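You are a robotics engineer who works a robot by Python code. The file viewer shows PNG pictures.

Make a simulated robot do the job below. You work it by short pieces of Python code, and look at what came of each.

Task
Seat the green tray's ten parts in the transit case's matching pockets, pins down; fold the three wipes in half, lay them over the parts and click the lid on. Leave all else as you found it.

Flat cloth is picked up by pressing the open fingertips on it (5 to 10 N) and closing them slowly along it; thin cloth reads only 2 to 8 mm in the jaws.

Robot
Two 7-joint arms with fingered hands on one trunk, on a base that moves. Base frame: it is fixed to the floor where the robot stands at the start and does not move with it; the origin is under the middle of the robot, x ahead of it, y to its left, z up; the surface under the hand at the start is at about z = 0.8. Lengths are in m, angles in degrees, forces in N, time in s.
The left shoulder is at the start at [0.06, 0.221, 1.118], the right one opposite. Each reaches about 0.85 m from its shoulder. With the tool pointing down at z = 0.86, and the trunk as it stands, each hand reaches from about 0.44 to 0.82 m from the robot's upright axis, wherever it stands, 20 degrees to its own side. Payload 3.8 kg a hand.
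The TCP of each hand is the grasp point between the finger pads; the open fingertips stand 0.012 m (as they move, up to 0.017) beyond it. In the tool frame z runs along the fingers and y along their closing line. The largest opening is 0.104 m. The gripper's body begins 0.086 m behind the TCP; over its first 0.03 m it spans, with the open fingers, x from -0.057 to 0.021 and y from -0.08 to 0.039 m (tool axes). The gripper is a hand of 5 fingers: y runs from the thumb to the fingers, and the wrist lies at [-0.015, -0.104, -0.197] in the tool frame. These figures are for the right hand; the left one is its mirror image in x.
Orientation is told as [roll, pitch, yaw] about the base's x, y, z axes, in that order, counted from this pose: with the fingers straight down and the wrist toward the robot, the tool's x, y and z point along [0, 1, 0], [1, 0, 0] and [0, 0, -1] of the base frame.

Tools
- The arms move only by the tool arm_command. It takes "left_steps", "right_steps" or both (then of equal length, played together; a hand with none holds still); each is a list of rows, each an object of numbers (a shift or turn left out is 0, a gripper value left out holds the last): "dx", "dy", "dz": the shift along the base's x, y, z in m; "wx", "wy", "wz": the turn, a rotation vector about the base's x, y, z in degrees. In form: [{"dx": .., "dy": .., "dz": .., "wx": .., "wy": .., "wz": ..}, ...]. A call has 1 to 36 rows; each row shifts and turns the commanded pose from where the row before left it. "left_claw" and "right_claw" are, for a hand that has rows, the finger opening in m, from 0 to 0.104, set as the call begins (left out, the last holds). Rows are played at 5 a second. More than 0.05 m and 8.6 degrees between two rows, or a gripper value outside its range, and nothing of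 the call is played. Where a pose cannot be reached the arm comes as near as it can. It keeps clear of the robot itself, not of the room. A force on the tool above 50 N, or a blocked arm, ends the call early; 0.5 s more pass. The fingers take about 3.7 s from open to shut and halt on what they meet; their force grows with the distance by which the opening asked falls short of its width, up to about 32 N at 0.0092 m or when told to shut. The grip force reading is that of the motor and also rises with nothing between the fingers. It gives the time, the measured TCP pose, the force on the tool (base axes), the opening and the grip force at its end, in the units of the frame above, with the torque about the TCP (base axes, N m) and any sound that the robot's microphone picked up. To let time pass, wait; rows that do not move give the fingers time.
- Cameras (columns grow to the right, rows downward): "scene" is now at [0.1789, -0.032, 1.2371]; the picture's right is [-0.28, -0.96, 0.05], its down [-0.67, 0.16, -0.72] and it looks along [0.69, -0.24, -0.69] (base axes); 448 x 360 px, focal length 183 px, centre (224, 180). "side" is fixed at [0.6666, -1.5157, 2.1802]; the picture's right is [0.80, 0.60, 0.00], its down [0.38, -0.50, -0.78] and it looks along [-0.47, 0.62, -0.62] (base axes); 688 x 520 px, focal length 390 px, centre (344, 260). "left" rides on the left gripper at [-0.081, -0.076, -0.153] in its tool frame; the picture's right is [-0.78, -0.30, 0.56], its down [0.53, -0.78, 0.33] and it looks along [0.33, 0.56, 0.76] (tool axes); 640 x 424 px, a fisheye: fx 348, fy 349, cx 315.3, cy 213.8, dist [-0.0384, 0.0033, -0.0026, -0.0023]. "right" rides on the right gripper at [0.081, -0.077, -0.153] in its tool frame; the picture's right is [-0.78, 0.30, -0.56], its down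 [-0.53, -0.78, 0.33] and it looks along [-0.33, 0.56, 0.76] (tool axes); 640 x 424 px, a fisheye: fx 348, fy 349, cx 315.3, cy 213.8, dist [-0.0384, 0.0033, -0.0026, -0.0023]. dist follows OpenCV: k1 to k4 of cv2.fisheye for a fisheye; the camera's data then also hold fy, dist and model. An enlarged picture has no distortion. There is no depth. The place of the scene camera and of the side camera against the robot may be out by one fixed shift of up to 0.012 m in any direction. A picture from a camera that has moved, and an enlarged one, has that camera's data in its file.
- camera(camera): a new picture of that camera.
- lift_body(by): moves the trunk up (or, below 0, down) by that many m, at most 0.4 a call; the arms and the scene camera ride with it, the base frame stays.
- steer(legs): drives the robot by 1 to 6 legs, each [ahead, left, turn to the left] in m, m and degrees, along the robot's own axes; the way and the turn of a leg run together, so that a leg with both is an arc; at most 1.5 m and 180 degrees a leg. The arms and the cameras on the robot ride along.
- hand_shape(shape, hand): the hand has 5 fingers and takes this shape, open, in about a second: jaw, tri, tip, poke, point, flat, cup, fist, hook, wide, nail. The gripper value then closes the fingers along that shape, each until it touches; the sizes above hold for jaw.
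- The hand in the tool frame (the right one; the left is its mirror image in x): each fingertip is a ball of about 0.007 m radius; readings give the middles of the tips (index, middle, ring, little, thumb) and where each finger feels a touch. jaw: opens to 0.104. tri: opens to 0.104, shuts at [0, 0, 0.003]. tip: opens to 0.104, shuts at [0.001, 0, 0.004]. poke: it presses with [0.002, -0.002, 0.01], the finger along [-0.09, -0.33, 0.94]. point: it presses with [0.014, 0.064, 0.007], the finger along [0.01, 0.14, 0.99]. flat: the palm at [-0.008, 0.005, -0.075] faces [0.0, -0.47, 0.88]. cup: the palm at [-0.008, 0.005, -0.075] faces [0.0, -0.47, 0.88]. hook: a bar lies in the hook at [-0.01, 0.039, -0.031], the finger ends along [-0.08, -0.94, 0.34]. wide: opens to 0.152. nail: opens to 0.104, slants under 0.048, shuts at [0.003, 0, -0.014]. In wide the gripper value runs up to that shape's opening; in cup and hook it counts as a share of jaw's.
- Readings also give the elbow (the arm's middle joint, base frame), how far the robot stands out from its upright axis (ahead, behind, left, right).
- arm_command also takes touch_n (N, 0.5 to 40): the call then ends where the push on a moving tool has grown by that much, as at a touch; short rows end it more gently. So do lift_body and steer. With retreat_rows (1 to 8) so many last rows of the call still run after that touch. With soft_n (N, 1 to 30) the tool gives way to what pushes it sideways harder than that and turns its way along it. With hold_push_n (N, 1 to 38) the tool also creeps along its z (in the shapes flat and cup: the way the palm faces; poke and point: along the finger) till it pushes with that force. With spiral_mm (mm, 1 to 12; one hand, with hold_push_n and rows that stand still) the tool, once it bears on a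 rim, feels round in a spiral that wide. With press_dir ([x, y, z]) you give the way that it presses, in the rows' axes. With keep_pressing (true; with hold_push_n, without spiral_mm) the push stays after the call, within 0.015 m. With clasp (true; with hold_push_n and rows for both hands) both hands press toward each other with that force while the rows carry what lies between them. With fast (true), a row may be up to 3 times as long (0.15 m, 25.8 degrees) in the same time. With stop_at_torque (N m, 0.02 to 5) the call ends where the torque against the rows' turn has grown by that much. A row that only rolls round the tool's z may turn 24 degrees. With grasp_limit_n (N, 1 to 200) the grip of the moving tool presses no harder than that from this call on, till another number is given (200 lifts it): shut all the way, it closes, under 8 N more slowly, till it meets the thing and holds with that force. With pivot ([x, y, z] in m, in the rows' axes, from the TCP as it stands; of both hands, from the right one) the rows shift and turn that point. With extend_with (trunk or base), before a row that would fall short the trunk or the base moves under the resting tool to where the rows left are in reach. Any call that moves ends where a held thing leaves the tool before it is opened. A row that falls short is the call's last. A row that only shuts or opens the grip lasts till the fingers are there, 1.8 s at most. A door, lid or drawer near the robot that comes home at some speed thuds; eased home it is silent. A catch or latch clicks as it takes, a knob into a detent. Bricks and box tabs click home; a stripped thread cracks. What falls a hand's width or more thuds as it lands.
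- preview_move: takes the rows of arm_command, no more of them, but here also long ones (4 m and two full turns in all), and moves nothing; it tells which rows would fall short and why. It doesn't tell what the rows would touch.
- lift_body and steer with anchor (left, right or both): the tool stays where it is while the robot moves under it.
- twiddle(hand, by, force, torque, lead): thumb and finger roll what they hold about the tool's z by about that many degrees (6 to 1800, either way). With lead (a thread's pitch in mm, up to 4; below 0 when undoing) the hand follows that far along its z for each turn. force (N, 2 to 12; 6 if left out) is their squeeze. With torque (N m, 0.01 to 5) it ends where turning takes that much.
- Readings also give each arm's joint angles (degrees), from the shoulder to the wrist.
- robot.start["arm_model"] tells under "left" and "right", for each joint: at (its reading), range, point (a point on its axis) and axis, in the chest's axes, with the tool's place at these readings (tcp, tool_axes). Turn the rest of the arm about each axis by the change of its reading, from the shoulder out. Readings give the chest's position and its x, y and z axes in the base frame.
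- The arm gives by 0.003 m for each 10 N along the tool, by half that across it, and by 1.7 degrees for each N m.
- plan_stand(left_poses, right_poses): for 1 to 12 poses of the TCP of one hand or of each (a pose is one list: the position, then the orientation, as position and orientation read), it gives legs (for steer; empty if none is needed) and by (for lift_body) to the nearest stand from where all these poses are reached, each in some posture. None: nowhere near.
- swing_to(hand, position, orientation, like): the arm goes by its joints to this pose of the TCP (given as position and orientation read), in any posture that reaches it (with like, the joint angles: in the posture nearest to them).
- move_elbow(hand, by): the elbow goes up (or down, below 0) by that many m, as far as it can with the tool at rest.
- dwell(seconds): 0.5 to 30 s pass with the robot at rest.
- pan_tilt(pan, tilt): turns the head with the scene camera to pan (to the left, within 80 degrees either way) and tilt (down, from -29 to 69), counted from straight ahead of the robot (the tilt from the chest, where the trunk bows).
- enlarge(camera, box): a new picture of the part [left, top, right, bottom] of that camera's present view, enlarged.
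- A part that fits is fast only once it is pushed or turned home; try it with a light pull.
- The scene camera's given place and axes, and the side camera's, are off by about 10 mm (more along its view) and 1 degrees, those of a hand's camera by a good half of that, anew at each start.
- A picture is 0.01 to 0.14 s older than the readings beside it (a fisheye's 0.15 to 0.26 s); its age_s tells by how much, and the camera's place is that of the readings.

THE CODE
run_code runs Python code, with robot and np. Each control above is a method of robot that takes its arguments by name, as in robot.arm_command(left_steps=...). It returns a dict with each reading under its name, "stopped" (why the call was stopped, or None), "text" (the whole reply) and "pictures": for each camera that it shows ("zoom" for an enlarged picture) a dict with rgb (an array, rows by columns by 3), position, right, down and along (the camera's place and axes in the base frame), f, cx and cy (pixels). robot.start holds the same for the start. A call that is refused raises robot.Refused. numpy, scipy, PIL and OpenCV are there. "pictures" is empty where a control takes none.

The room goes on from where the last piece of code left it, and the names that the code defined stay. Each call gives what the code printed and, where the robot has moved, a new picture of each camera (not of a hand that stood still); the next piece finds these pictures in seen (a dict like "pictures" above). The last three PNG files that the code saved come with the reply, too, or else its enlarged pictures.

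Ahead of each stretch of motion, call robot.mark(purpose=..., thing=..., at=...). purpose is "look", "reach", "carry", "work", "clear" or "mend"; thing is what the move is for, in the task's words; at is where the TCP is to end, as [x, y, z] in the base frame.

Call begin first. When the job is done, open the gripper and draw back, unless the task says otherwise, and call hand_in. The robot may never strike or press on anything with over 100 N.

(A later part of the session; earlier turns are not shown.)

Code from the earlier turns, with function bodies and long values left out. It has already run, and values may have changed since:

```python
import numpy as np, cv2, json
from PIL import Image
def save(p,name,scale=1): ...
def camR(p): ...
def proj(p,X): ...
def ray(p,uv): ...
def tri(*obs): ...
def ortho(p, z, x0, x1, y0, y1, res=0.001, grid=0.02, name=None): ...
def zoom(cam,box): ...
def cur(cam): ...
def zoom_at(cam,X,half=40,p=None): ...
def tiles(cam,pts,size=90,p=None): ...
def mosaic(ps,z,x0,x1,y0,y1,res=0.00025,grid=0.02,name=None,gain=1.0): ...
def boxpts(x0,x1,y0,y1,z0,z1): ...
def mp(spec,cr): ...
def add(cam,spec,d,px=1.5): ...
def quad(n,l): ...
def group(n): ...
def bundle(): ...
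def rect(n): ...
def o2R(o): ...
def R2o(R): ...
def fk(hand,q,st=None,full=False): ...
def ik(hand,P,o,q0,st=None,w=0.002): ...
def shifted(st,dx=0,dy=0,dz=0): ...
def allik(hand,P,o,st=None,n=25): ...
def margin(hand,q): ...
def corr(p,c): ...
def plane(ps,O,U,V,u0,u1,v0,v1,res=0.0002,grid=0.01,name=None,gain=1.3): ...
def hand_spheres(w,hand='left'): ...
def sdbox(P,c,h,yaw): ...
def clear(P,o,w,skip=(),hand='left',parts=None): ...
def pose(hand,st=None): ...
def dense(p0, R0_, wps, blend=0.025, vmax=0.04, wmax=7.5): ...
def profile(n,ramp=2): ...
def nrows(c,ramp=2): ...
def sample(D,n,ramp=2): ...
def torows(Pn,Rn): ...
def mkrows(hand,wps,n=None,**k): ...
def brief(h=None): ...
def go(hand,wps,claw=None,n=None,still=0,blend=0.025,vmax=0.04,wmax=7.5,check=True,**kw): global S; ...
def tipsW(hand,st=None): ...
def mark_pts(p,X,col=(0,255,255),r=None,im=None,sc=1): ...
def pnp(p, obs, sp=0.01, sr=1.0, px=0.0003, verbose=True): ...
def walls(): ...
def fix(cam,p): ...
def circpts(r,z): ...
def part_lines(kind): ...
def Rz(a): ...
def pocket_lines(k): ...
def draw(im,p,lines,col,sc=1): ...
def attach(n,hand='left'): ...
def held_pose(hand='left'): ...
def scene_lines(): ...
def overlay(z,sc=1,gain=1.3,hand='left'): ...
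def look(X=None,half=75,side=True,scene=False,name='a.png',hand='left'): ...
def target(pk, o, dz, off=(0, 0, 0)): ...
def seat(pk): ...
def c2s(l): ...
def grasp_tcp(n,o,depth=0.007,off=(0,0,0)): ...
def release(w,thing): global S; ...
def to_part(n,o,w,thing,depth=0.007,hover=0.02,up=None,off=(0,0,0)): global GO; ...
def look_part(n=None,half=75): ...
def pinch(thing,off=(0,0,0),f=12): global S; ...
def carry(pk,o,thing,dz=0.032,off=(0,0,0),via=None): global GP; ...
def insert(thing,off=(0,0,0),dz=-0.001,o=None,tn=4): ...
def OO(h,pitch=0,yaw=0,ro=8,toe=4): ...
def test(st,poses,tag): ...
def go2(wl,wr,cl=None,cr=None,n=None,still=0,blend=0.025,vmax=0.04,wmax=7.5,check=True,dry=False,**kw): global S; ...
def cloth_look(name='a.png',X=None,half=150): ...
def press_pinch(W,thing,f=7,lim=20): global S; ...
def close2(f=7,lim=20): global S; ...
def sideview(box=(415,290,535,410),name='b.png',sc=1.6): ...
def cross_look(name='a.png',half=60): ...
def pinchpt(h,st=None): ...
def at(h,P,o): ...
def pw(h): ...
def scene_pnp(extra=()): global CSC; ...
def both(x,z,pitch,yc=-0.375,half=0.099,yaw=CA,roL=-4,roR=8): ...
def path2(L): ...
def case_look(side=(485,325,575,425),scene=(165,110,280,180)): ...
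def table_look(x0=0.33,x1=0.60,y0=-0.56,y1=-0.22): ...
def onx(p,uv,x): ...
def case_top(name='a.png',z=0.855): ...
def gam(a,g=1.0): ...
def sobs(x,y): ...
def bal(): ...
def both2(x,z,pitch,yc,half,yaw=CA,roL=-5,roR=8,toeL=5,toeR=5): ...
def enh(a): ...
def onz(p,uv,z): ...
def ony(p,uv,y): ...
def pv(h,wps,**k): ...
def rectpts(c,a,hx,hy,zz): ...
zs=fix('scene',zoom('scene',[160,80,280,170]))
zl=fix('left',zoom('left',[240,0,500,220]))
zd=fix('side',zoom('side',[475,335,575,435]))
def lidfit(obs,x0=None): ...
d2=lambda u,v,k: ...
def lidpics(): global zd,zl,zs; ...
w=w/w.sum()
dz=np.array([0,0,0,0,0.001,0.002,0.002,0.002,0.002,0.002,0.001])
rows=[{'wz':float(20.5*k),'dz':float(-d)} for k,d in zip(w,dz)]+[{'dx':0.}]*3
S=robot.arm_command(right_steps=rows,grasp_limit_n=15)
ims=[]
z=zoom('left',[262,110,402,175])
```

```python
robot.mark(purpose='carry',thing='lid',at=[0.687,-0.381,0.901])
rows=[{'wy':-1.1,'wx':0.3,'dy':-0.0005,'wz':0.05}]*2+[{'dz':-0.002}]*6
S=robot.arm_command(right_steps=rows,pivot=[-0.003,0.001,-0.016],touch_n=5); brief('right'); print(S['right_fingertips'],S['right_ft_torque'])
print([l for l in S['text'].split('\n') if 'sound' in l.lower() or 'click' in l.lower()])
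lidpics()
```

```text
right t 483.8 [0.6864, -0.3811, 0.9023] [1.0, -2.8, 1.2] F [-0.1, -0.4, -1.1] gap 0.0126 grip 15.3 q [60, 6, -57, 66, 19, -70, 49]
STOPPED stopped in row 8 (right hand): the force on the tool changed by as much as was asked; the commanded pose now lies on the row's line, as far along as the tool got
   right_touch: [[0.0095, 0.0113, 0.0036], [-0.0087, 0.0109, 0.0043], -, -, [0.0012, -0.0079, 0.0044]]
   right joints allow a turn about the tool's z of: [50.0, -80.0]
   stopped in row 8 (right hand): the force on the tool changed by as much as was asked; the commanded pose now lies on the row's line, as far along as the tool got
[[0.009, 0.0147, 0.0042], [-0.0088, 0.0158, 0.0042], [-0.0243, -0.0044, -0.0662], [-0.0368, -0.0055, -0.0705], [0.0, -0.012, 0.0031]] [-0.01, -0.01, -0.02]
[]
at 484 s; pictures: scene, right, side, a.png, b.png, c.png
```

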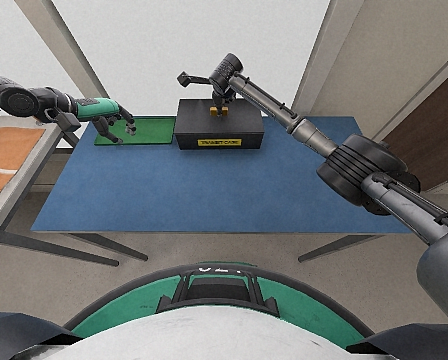

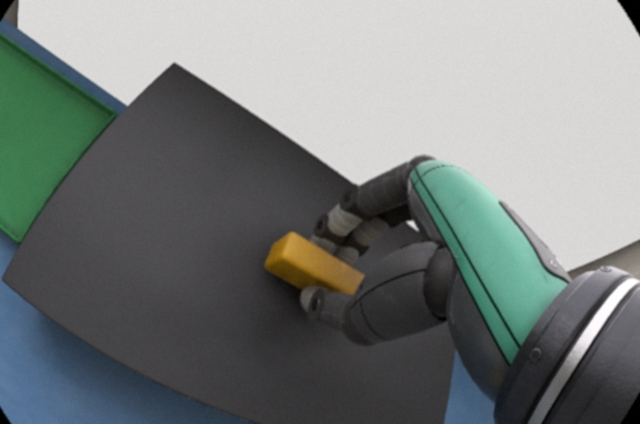

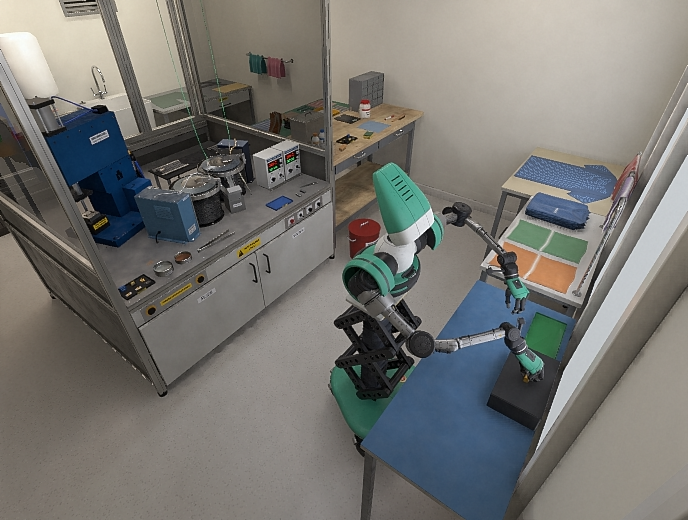

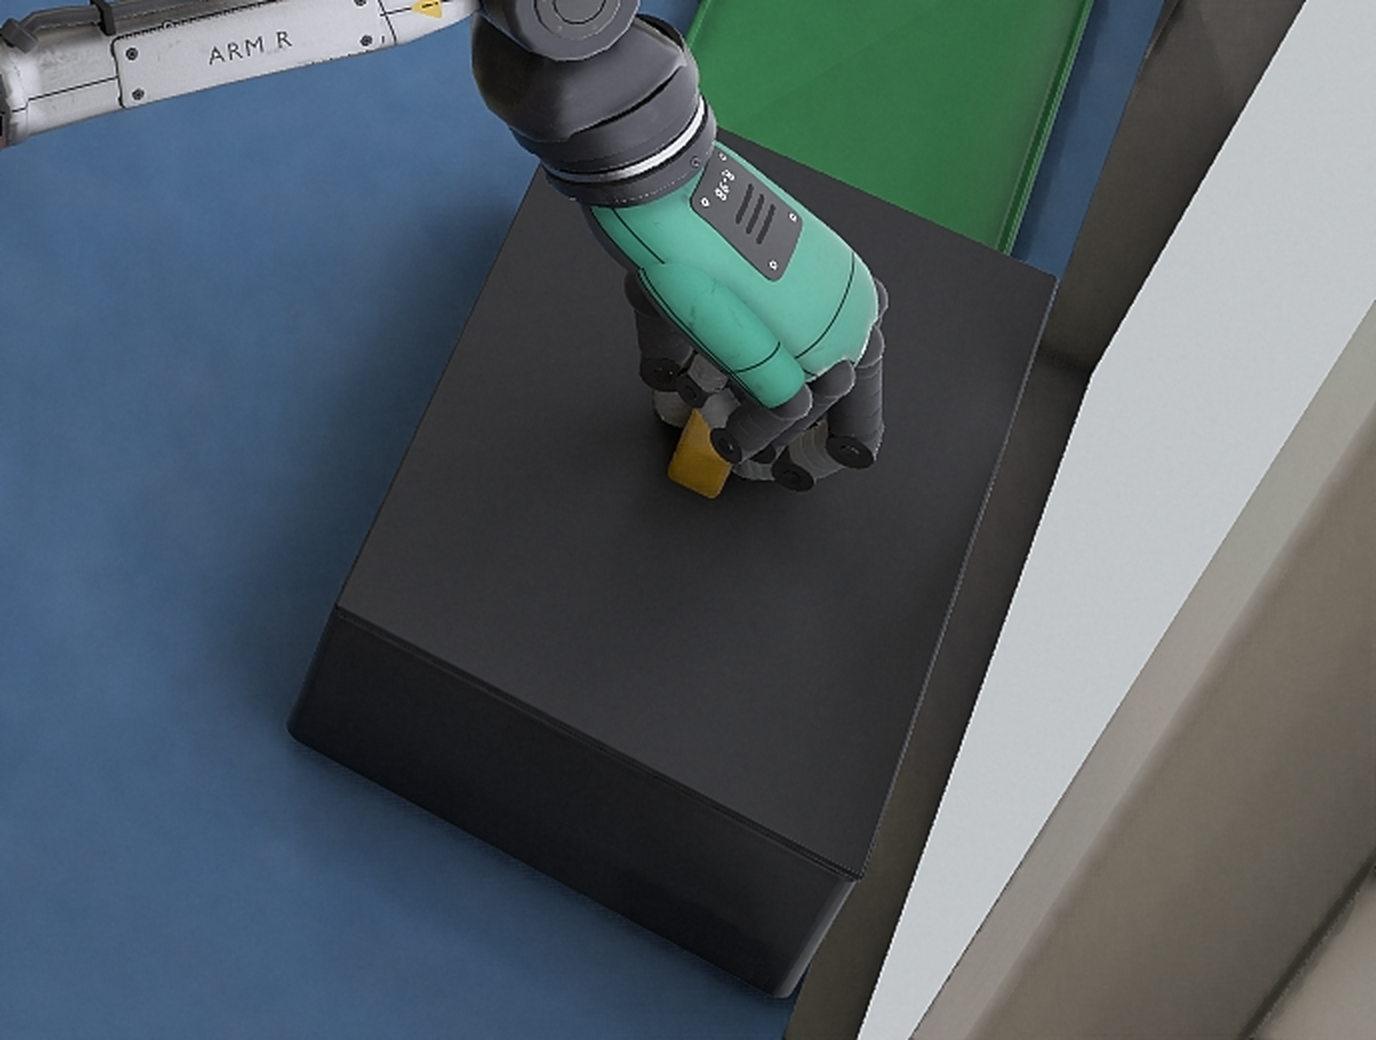

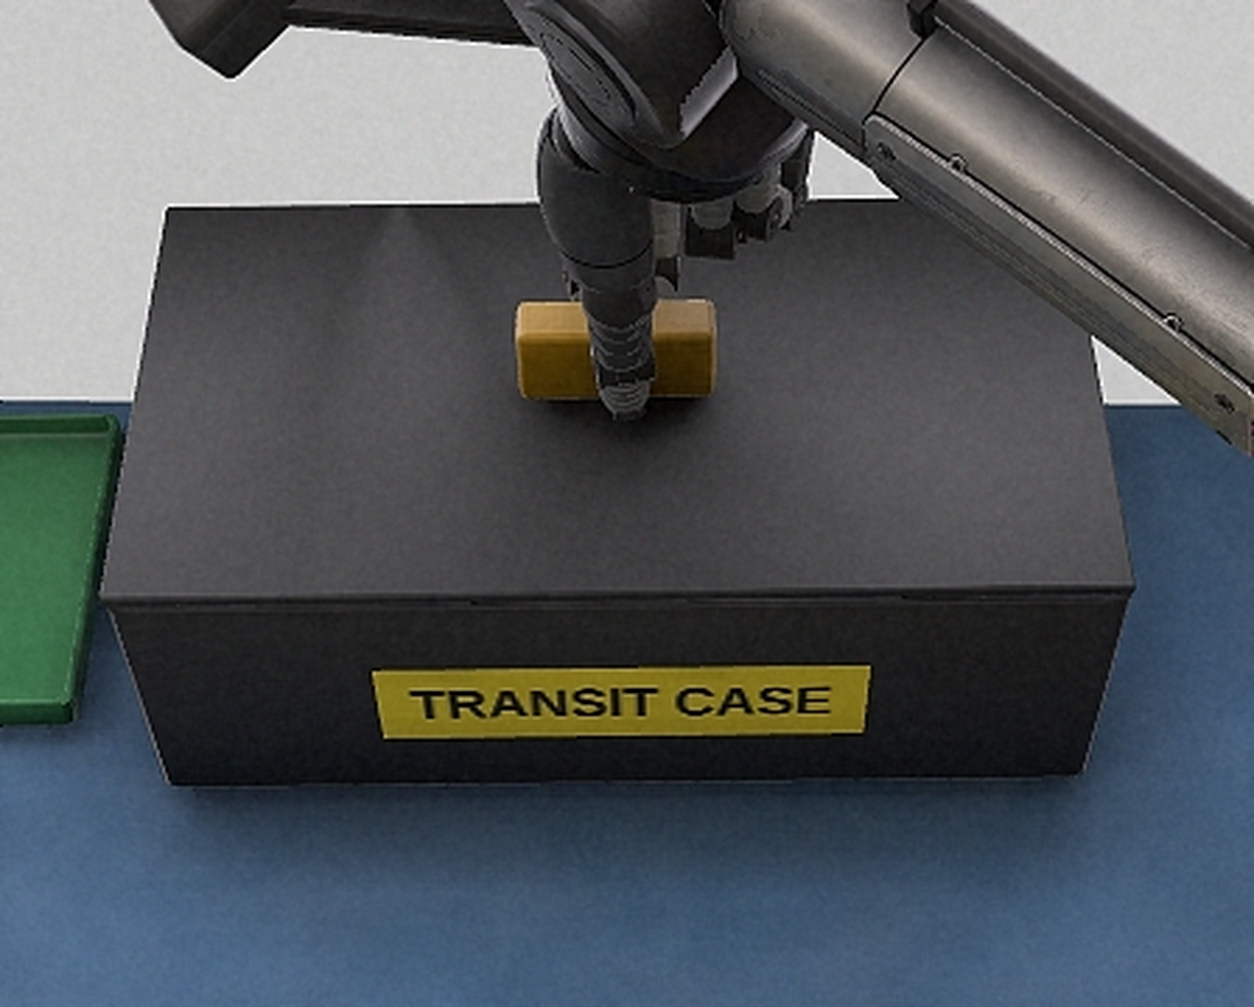

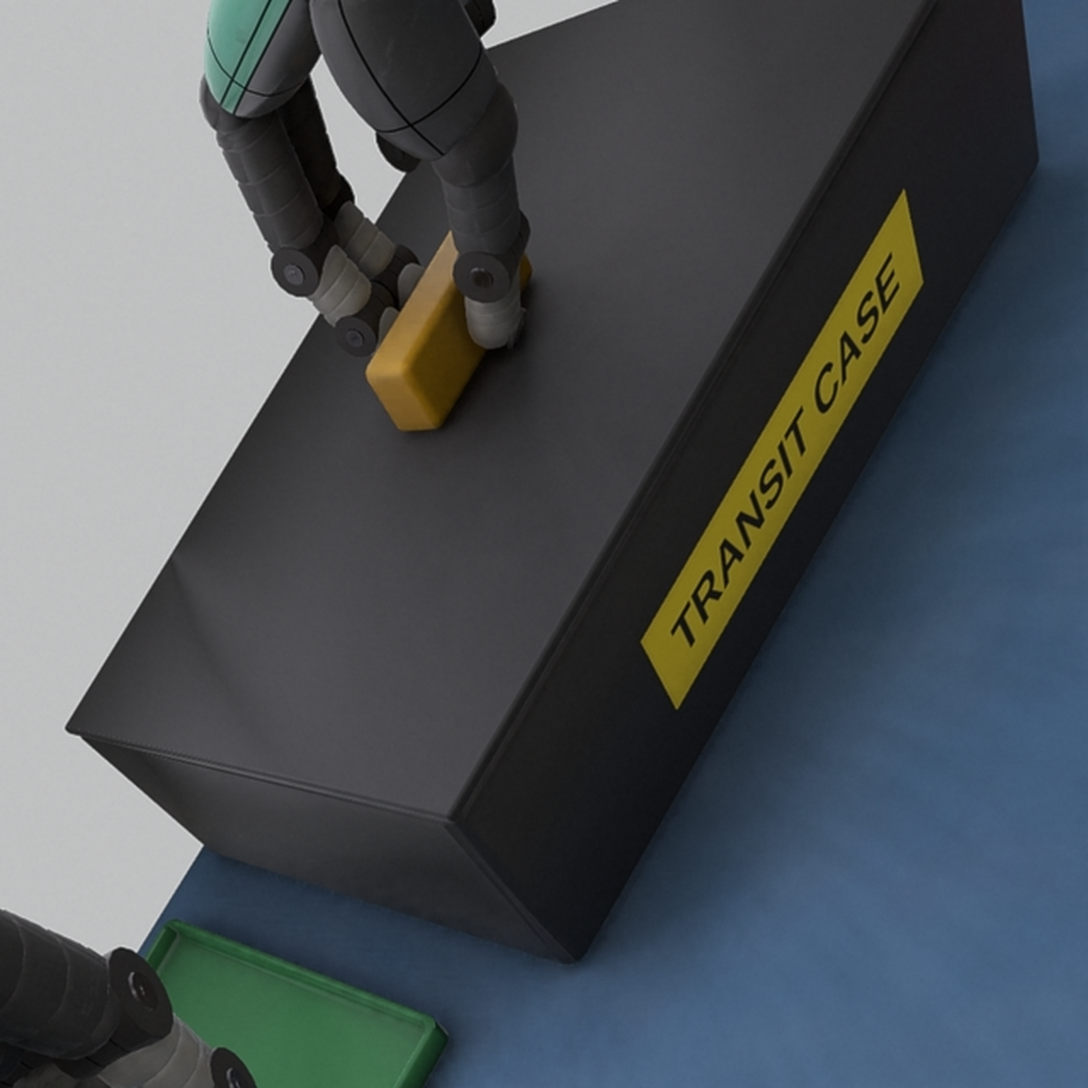

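```python
robot.mark(purpose='work',thing='lid',at=[0.6865,-0.381,0.899])
S=robot.arm_command(right_steps=[{'dx':0.}]*8,hold_push_n=25,press_dir=[0,0,-1]); print(S['text'])
```

```text
time: 485.7
left_position: [0.5178, -0.1207, 0.9454]
left_orientation: [-0.3, -5.0, -32.4]
left_wrist_force: [-0.5, 0.3, -0.2]
left_mean force: [-0.38, 0.38, -0.06]
left_ft_torque: [-0.07, -0.09, 0.02]
left_finger_gap: 0.0224
left_grip_force: 0.0
left_shape: tri
left_fingertips: [[-0.0084, 0.0177, 0.0035], [0.0088, 0.0172, 0.004], [0.0244, -0.0071, -0.0547], [0.0361, -0.0088, -0.0624], [-0.0002, -0.02, 0.0034]]
left_joint angles: [35.5, 80.9, -42.3, 116.0, 78.9, -42.1, -0.2]
left_elbow: [0.1361, 0.108, 1.172]
right_position: [0.6856, -0.3809, 0.9005]
right_orientation: [1.3, -3.1, 1.3]
right_wrist_force: [-3.3, -4.9, 23.6]
right_mean force: [-2.32, -3.29, 17.16]
right_ft_torque: [0.03, 0.37, 0.02]
right_finger_gap: 0.0134
right_grip_force: 15.4
right_shape: tri
right_fingertips: [[0.0089, 0.0157, 0.0041], [-0.0083, 0.0161, 0.0044], [-0.0243, -0.0044, -0.0662], [-0.0368, -0.0055, -0.0705], [0.0, -0.012, 0.0031]]
right_touch: [[0.0089, 0.0115, 0.0042], [-0.0088, 0.0113, 0.0035], -, -, [0.0023, -0.0119, 0.0082]]
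right_joint angles: [59.9, 5.8, -57.0, 65.7, 18.6, -69.1, 48.8]
right_elbow: [0.3321, -0.625, 1.0649]
right joints allow a turn about the tool's z of: [50.0, -70.0]
trunk travel left (down, up): [-0.291, 0.165]
robot x, y, heading: [0.0506, -0.3979, -0.3]
stands out: [0.69, 0.36, 0.58, 0.36]
chest position: [0.0389, -0.3984, 1.2197]
chest axes: [[0.9975, -0.0036, -0.0703], [0.0036, 1.0, 0.0006], [0.0703, -0.0009, 0.9975]]
head pan, tilt: [0.0, 55.0]
heard: snap
at 486 s; pictures: scene, side
```

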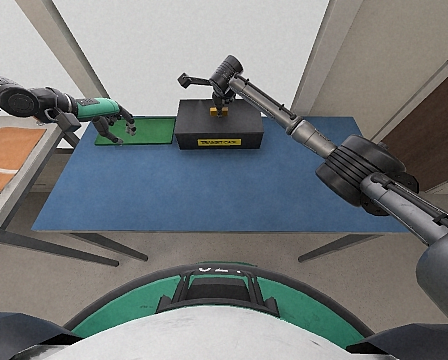

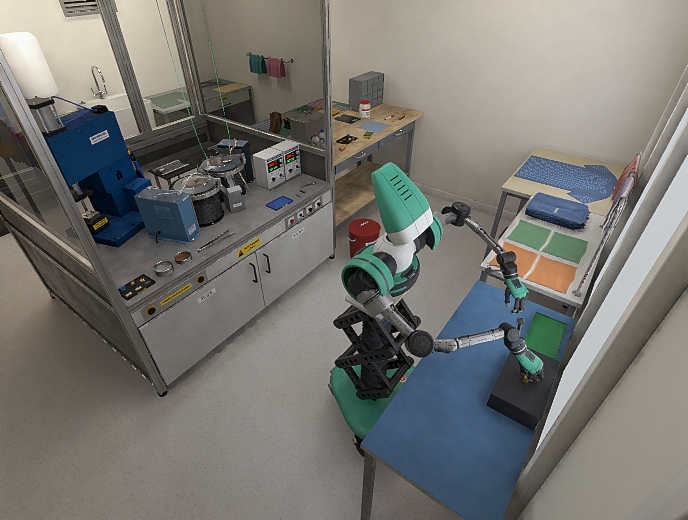

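```python
S=robot.arm_command(right_steps=[{'dz':0.003},{'dz':0.003},{'dz':0.0015},{'dx':0.},{'dx':0.}]); brief('right'); print(S['right_mean force'])
Fz=S['right_wrist_force'][2]
need=float(np.clip((Fz+5.5)*0.0003,0.0,0.004)); print(need)
if need>0.0003:
    S=robot.arm_command(right_steps=[{'dz':need/2},{'dz':need/2},{'dx':0.},{'dx':0.},{'dx':0.}]); brief('right'); print(S['right_mean force'])
lidpics()
```

```text
right t 486.8 [0.6859, -0.3809, 0.9005] [1.1, -3.0, 1.3] F [-1.3, -2.1, 10.4] gap 0.0137 grip 15.2 q [60, 6, -57, 66, 18, -70, 49]
   right_touch: [[0.0099, 0.0119, 0.0036], [-0.0081, 0.0102, 0.0035], -, -, [0.0012, -0.0113, 0.0078]]
   right joints allow a turn about the tool's z of: [50.0, -80.0]
[-1.63, -2.56, 10.51]
0.004
right t 487.9 [0.686, -0.381, 0.9006] [1.0, -2.9, 1.2] F [-1.3, -1.4, 4.5] gap 0.0137 grip 14.3 q [60, 6, -57, 66, 18, -70, 49]
   right_touch: [[0.0085, 0.0114, 0.0036], [-0.0079, 0.0112, 0.0042], -, -, [0.0006, -0.0093, 0.0056]]
   right joints allow a turn about the tool's z of: [50.0, -80.0]
[-1.21, -1.57, 4.49]
at 488 s; pictures: scene, side, a.png, b.png, c.png
```

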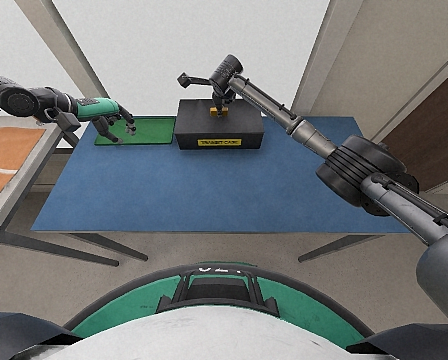

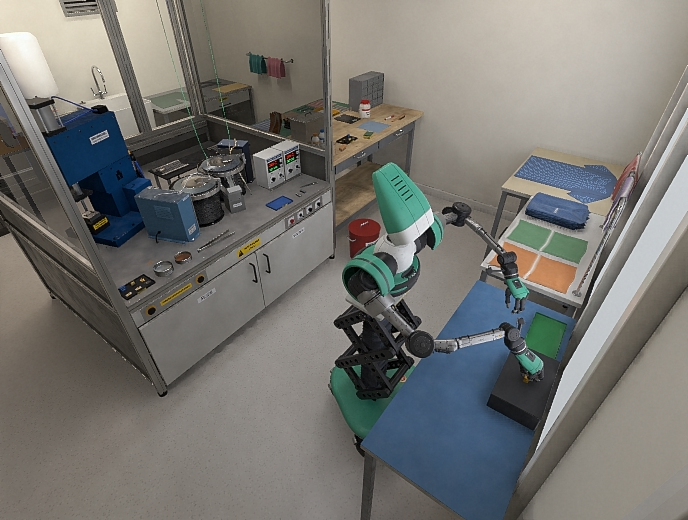

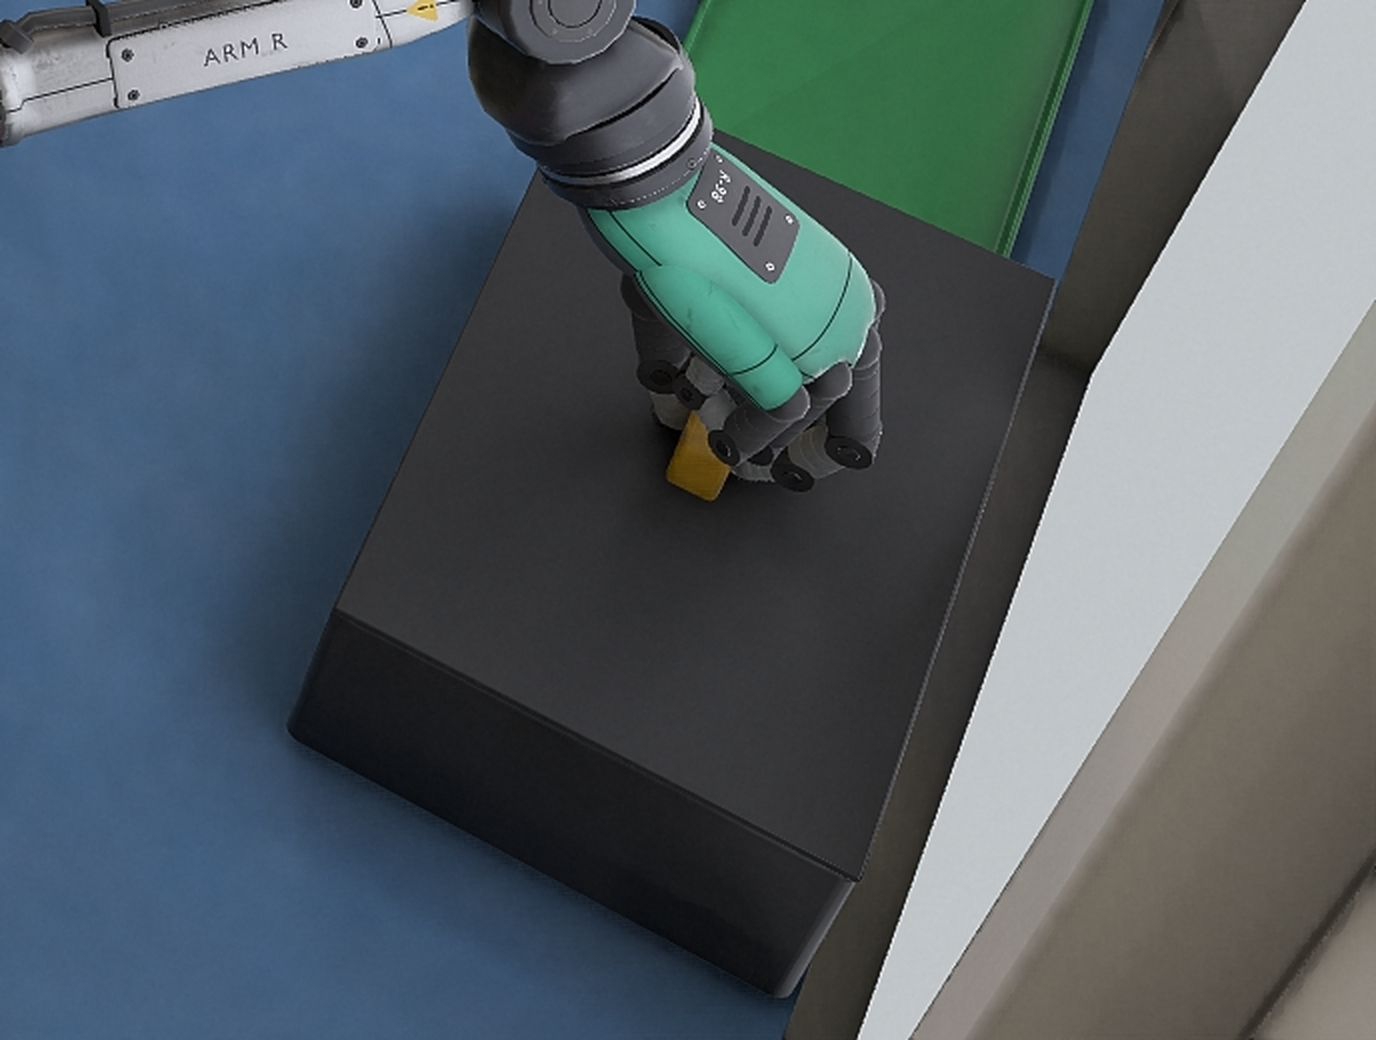

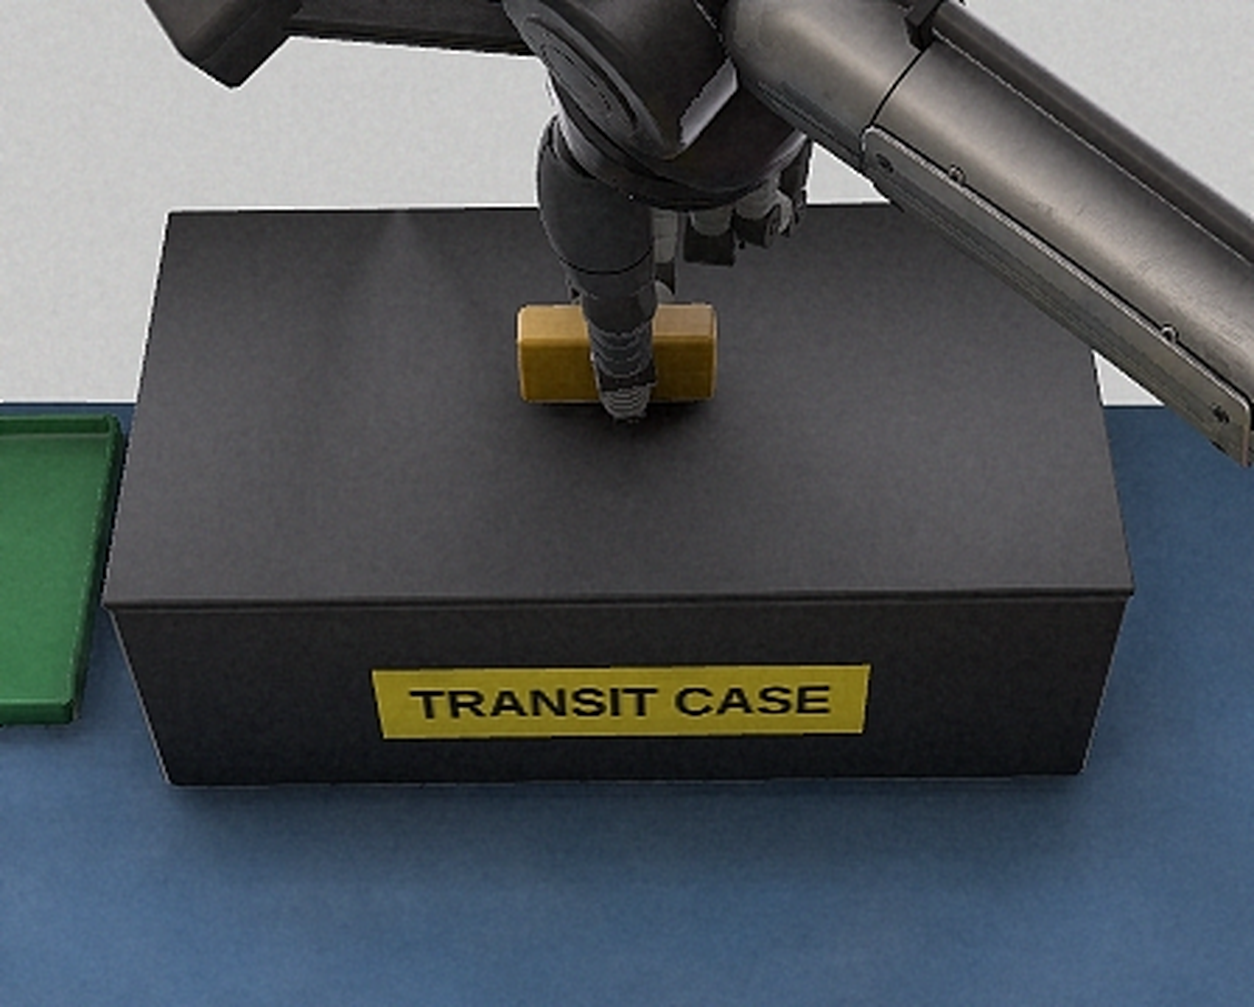

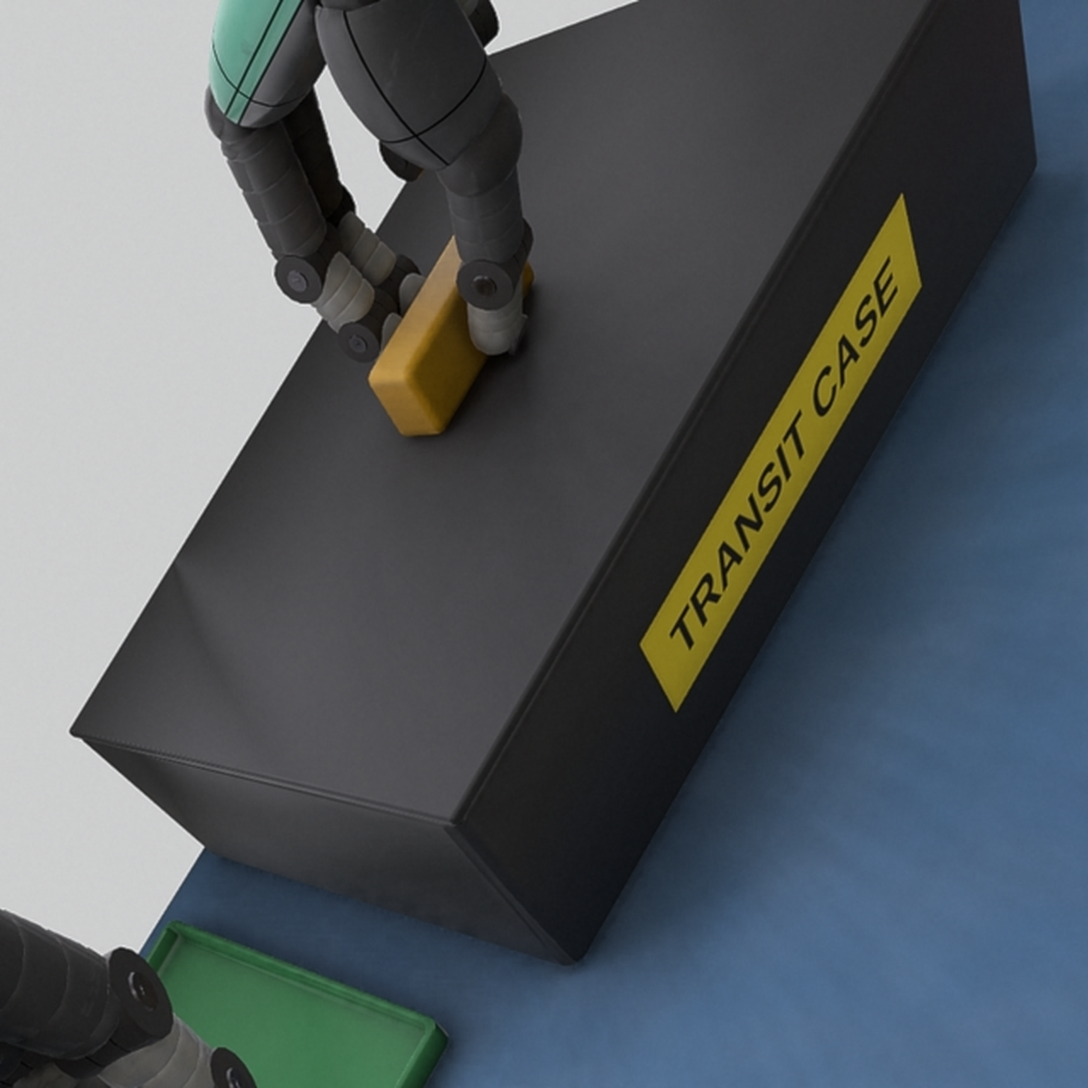

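```python
S=robot.arm_command(right_steps=[{'dz':0.003},{'dz':0.003},{'dx':0.},{'dx':0.},{'dx':0.}]); brief('right'); print(S['right_mean force'])
z=zoom('scene',[165,85,275,165]); save(z,'b.png',2.8)
```

```text
right t 489.0 [0.6862, -0.3812, 0.9011] [0.9, -2.8, 1.2] F [-1.4, 0.1, -5.5] gap 0.0137 grip 15.0 q [60, 6, -57, 67, 18, -70, 49]
   right_touch: [[0.0094, 0.0111, 0.0044], [-0.0082, 0.0113, 0.0041], -, -, [-0.0006, -0.0074, 0.0037]]
   right joints allow a turn about the tool's z of: [50.0, -80.0]
[-0.92, -0.06, -4.45]
at 489 s; pictures: scene, side, b.png
```

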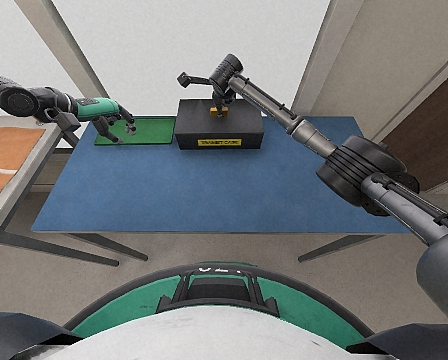

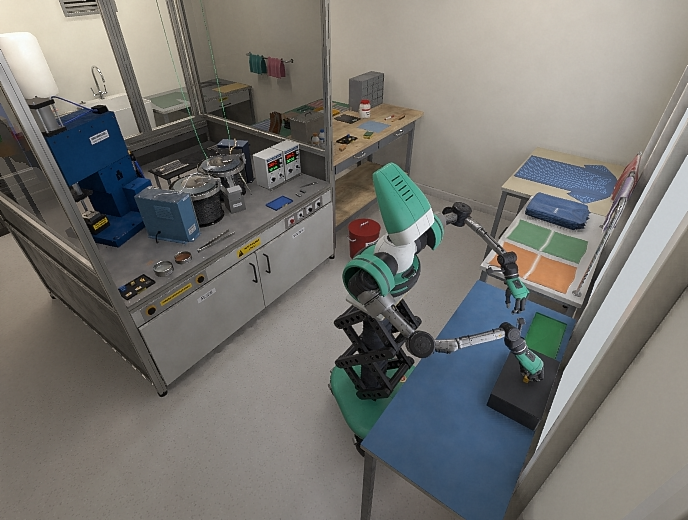

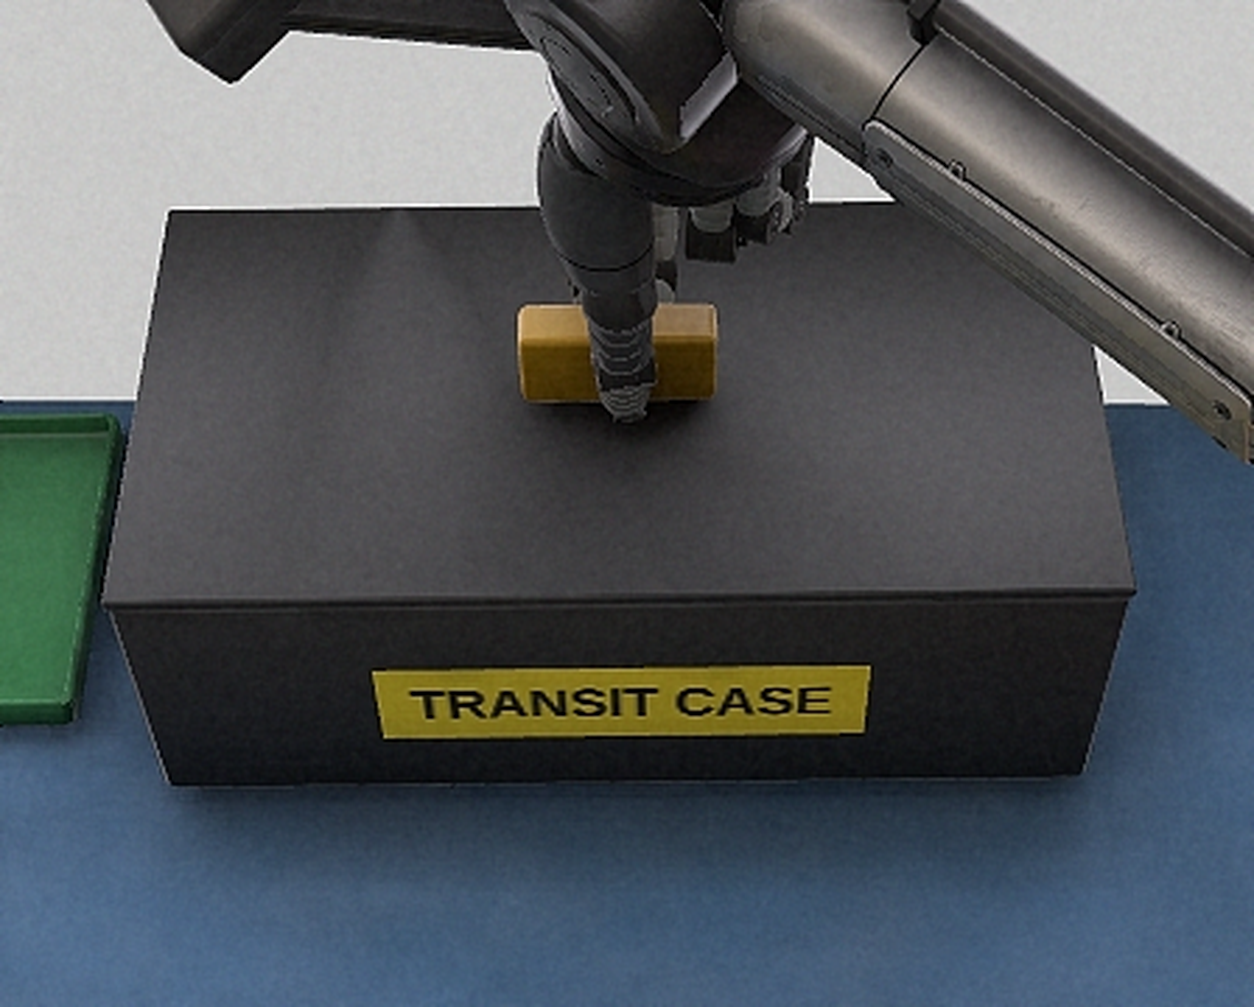

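```python
robot.mark(purpose='clear',thing='lid',at=[0.52,-0.60,0.99])
S=robot.arm_command(right_steps=[{'dz':-0.002}]+[{'dx':0.}]*3,right_claw=0.05); brief('right')
go('right',[([0.683,-0.383,0.945],[0.5,-3,1.5]),([0.62,-0.47,0.985],[0,-4,8]),([0.52,-0.60,0.99],[0,-5,18])],vmax=0.03)
z=zoom('scene',[165,85,275,165]); save(z,'b.png',2.8)
z=zoom('side',[440,280,600,470]); save(z,'a.png',1.8)
z=zoom('left',[255,0,500,200]); save(z,'c.png',1.5)
```

```text
right t 490.3 [0.6861, -0.381, 0.9009] [1.0, -2.8, 1.2] F [0.4, -0.2, 1.1] gap 0.0529 grip 0.1 q [60, 6, -57, 66, 18, -70, 49]
   right_touch: [-, -, -, -, [0.004, -0.0404, 0.0112]]
   right joints allow a turn about the tool's z of: [50.0, -80.0]
right t 493.3 [0.5194, -0.5993, 0.9894] [0.0, -5.1, 18.2] F [0.1, 0.1, 0.1] gap 0.0501 grip 0.0 q [35, 64, -33, 127, 51, -68, 32]
   right joints allow a turn about the tool's z of: [130.0, -200.0]
at 493 s; pictures: scene, right, side, b.png, a.png, c.png
```

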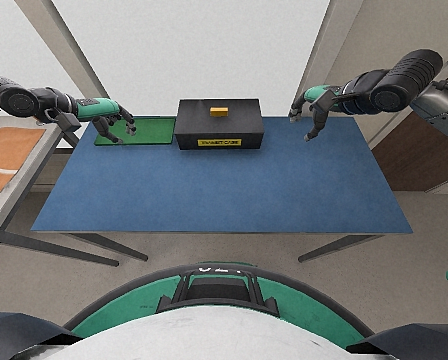

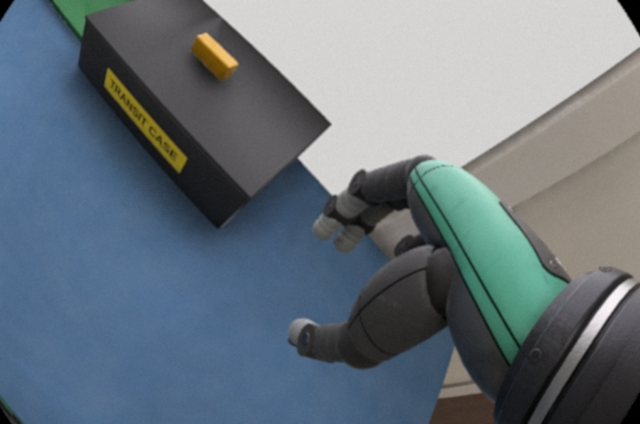

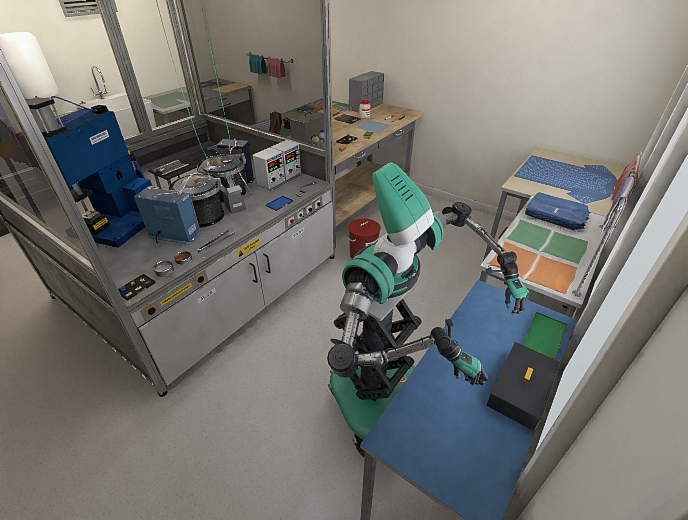

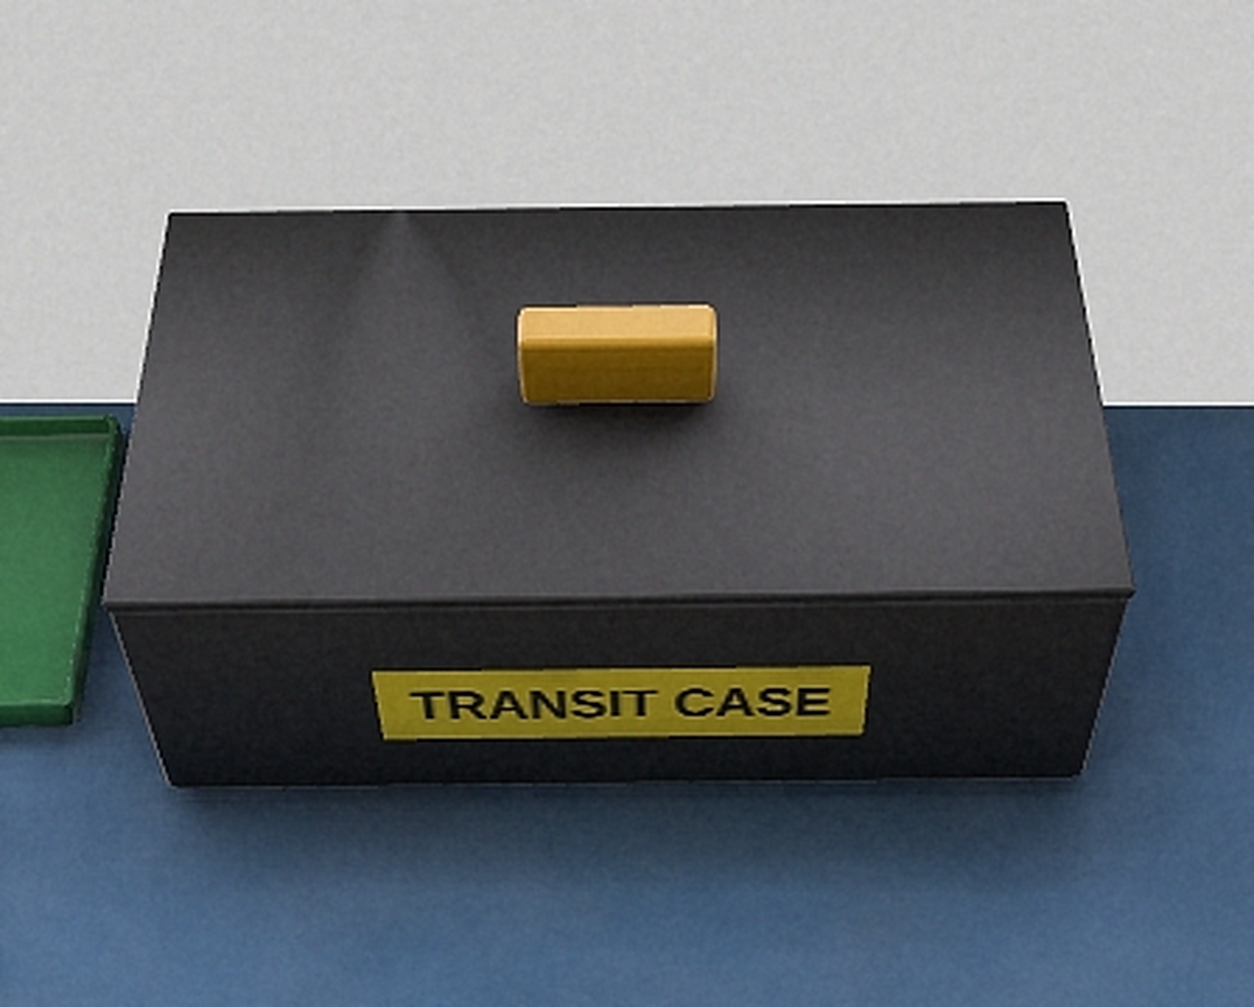

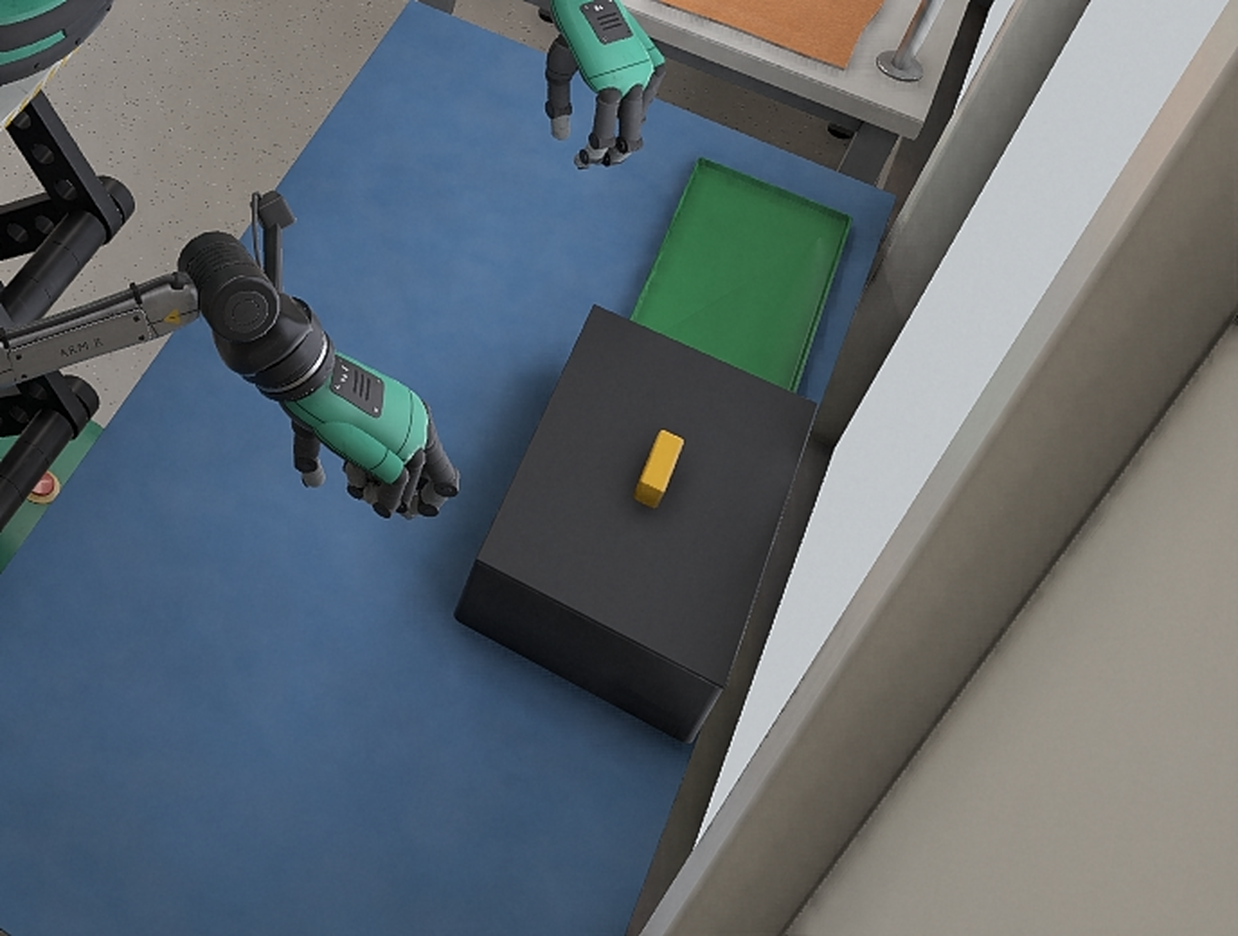

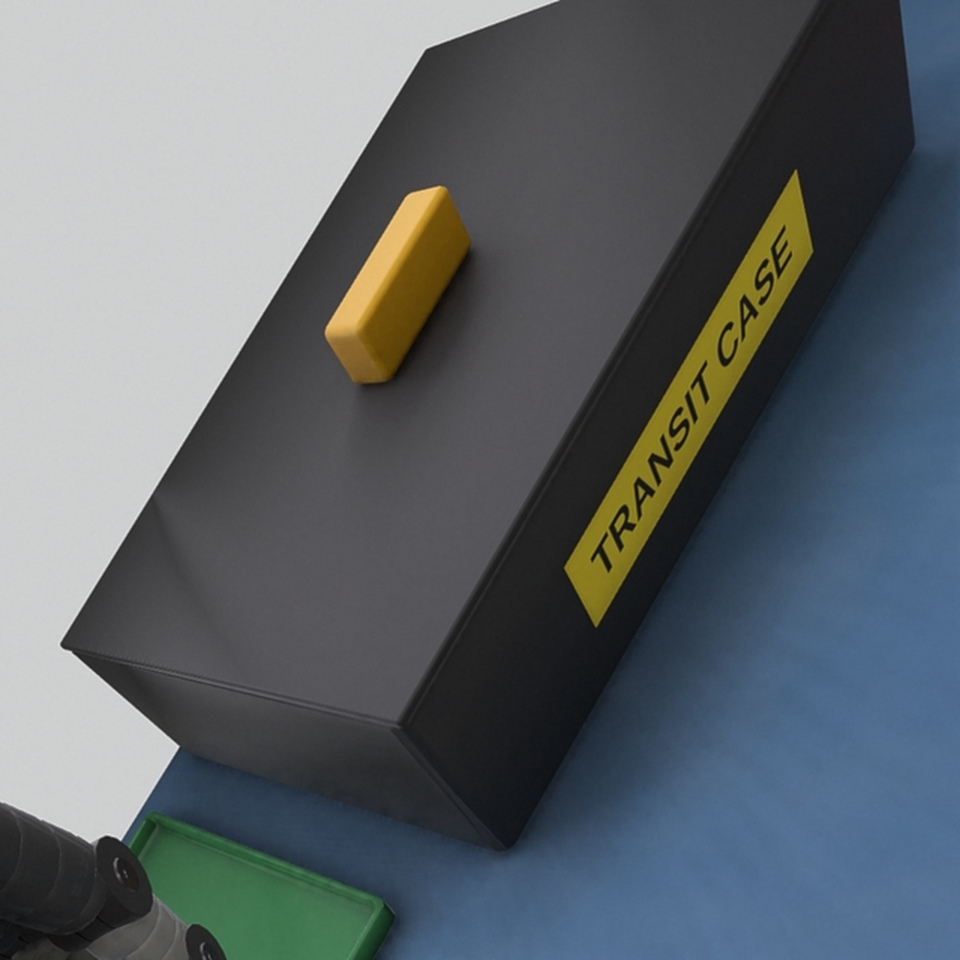

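```python
a=robot.start['pictures']['side']['rgb']; b=cur('side')['rgb']
d=np.clip(np.abs(cv2.GaussianBlur(a,(3,3),0).astype(int)-cv2.GaussianBlur(b,(3,3),0).astype(int)).max(2)*4,0,255).astype(np.uint8)
Image.fromarray(np.vstack([np.hstack([a,b]),np.hstack([np.dstack([d]*3),np.zeros_like(a)])])).save('a.png')
```

```text
at 493 s; pictures: a.png
```

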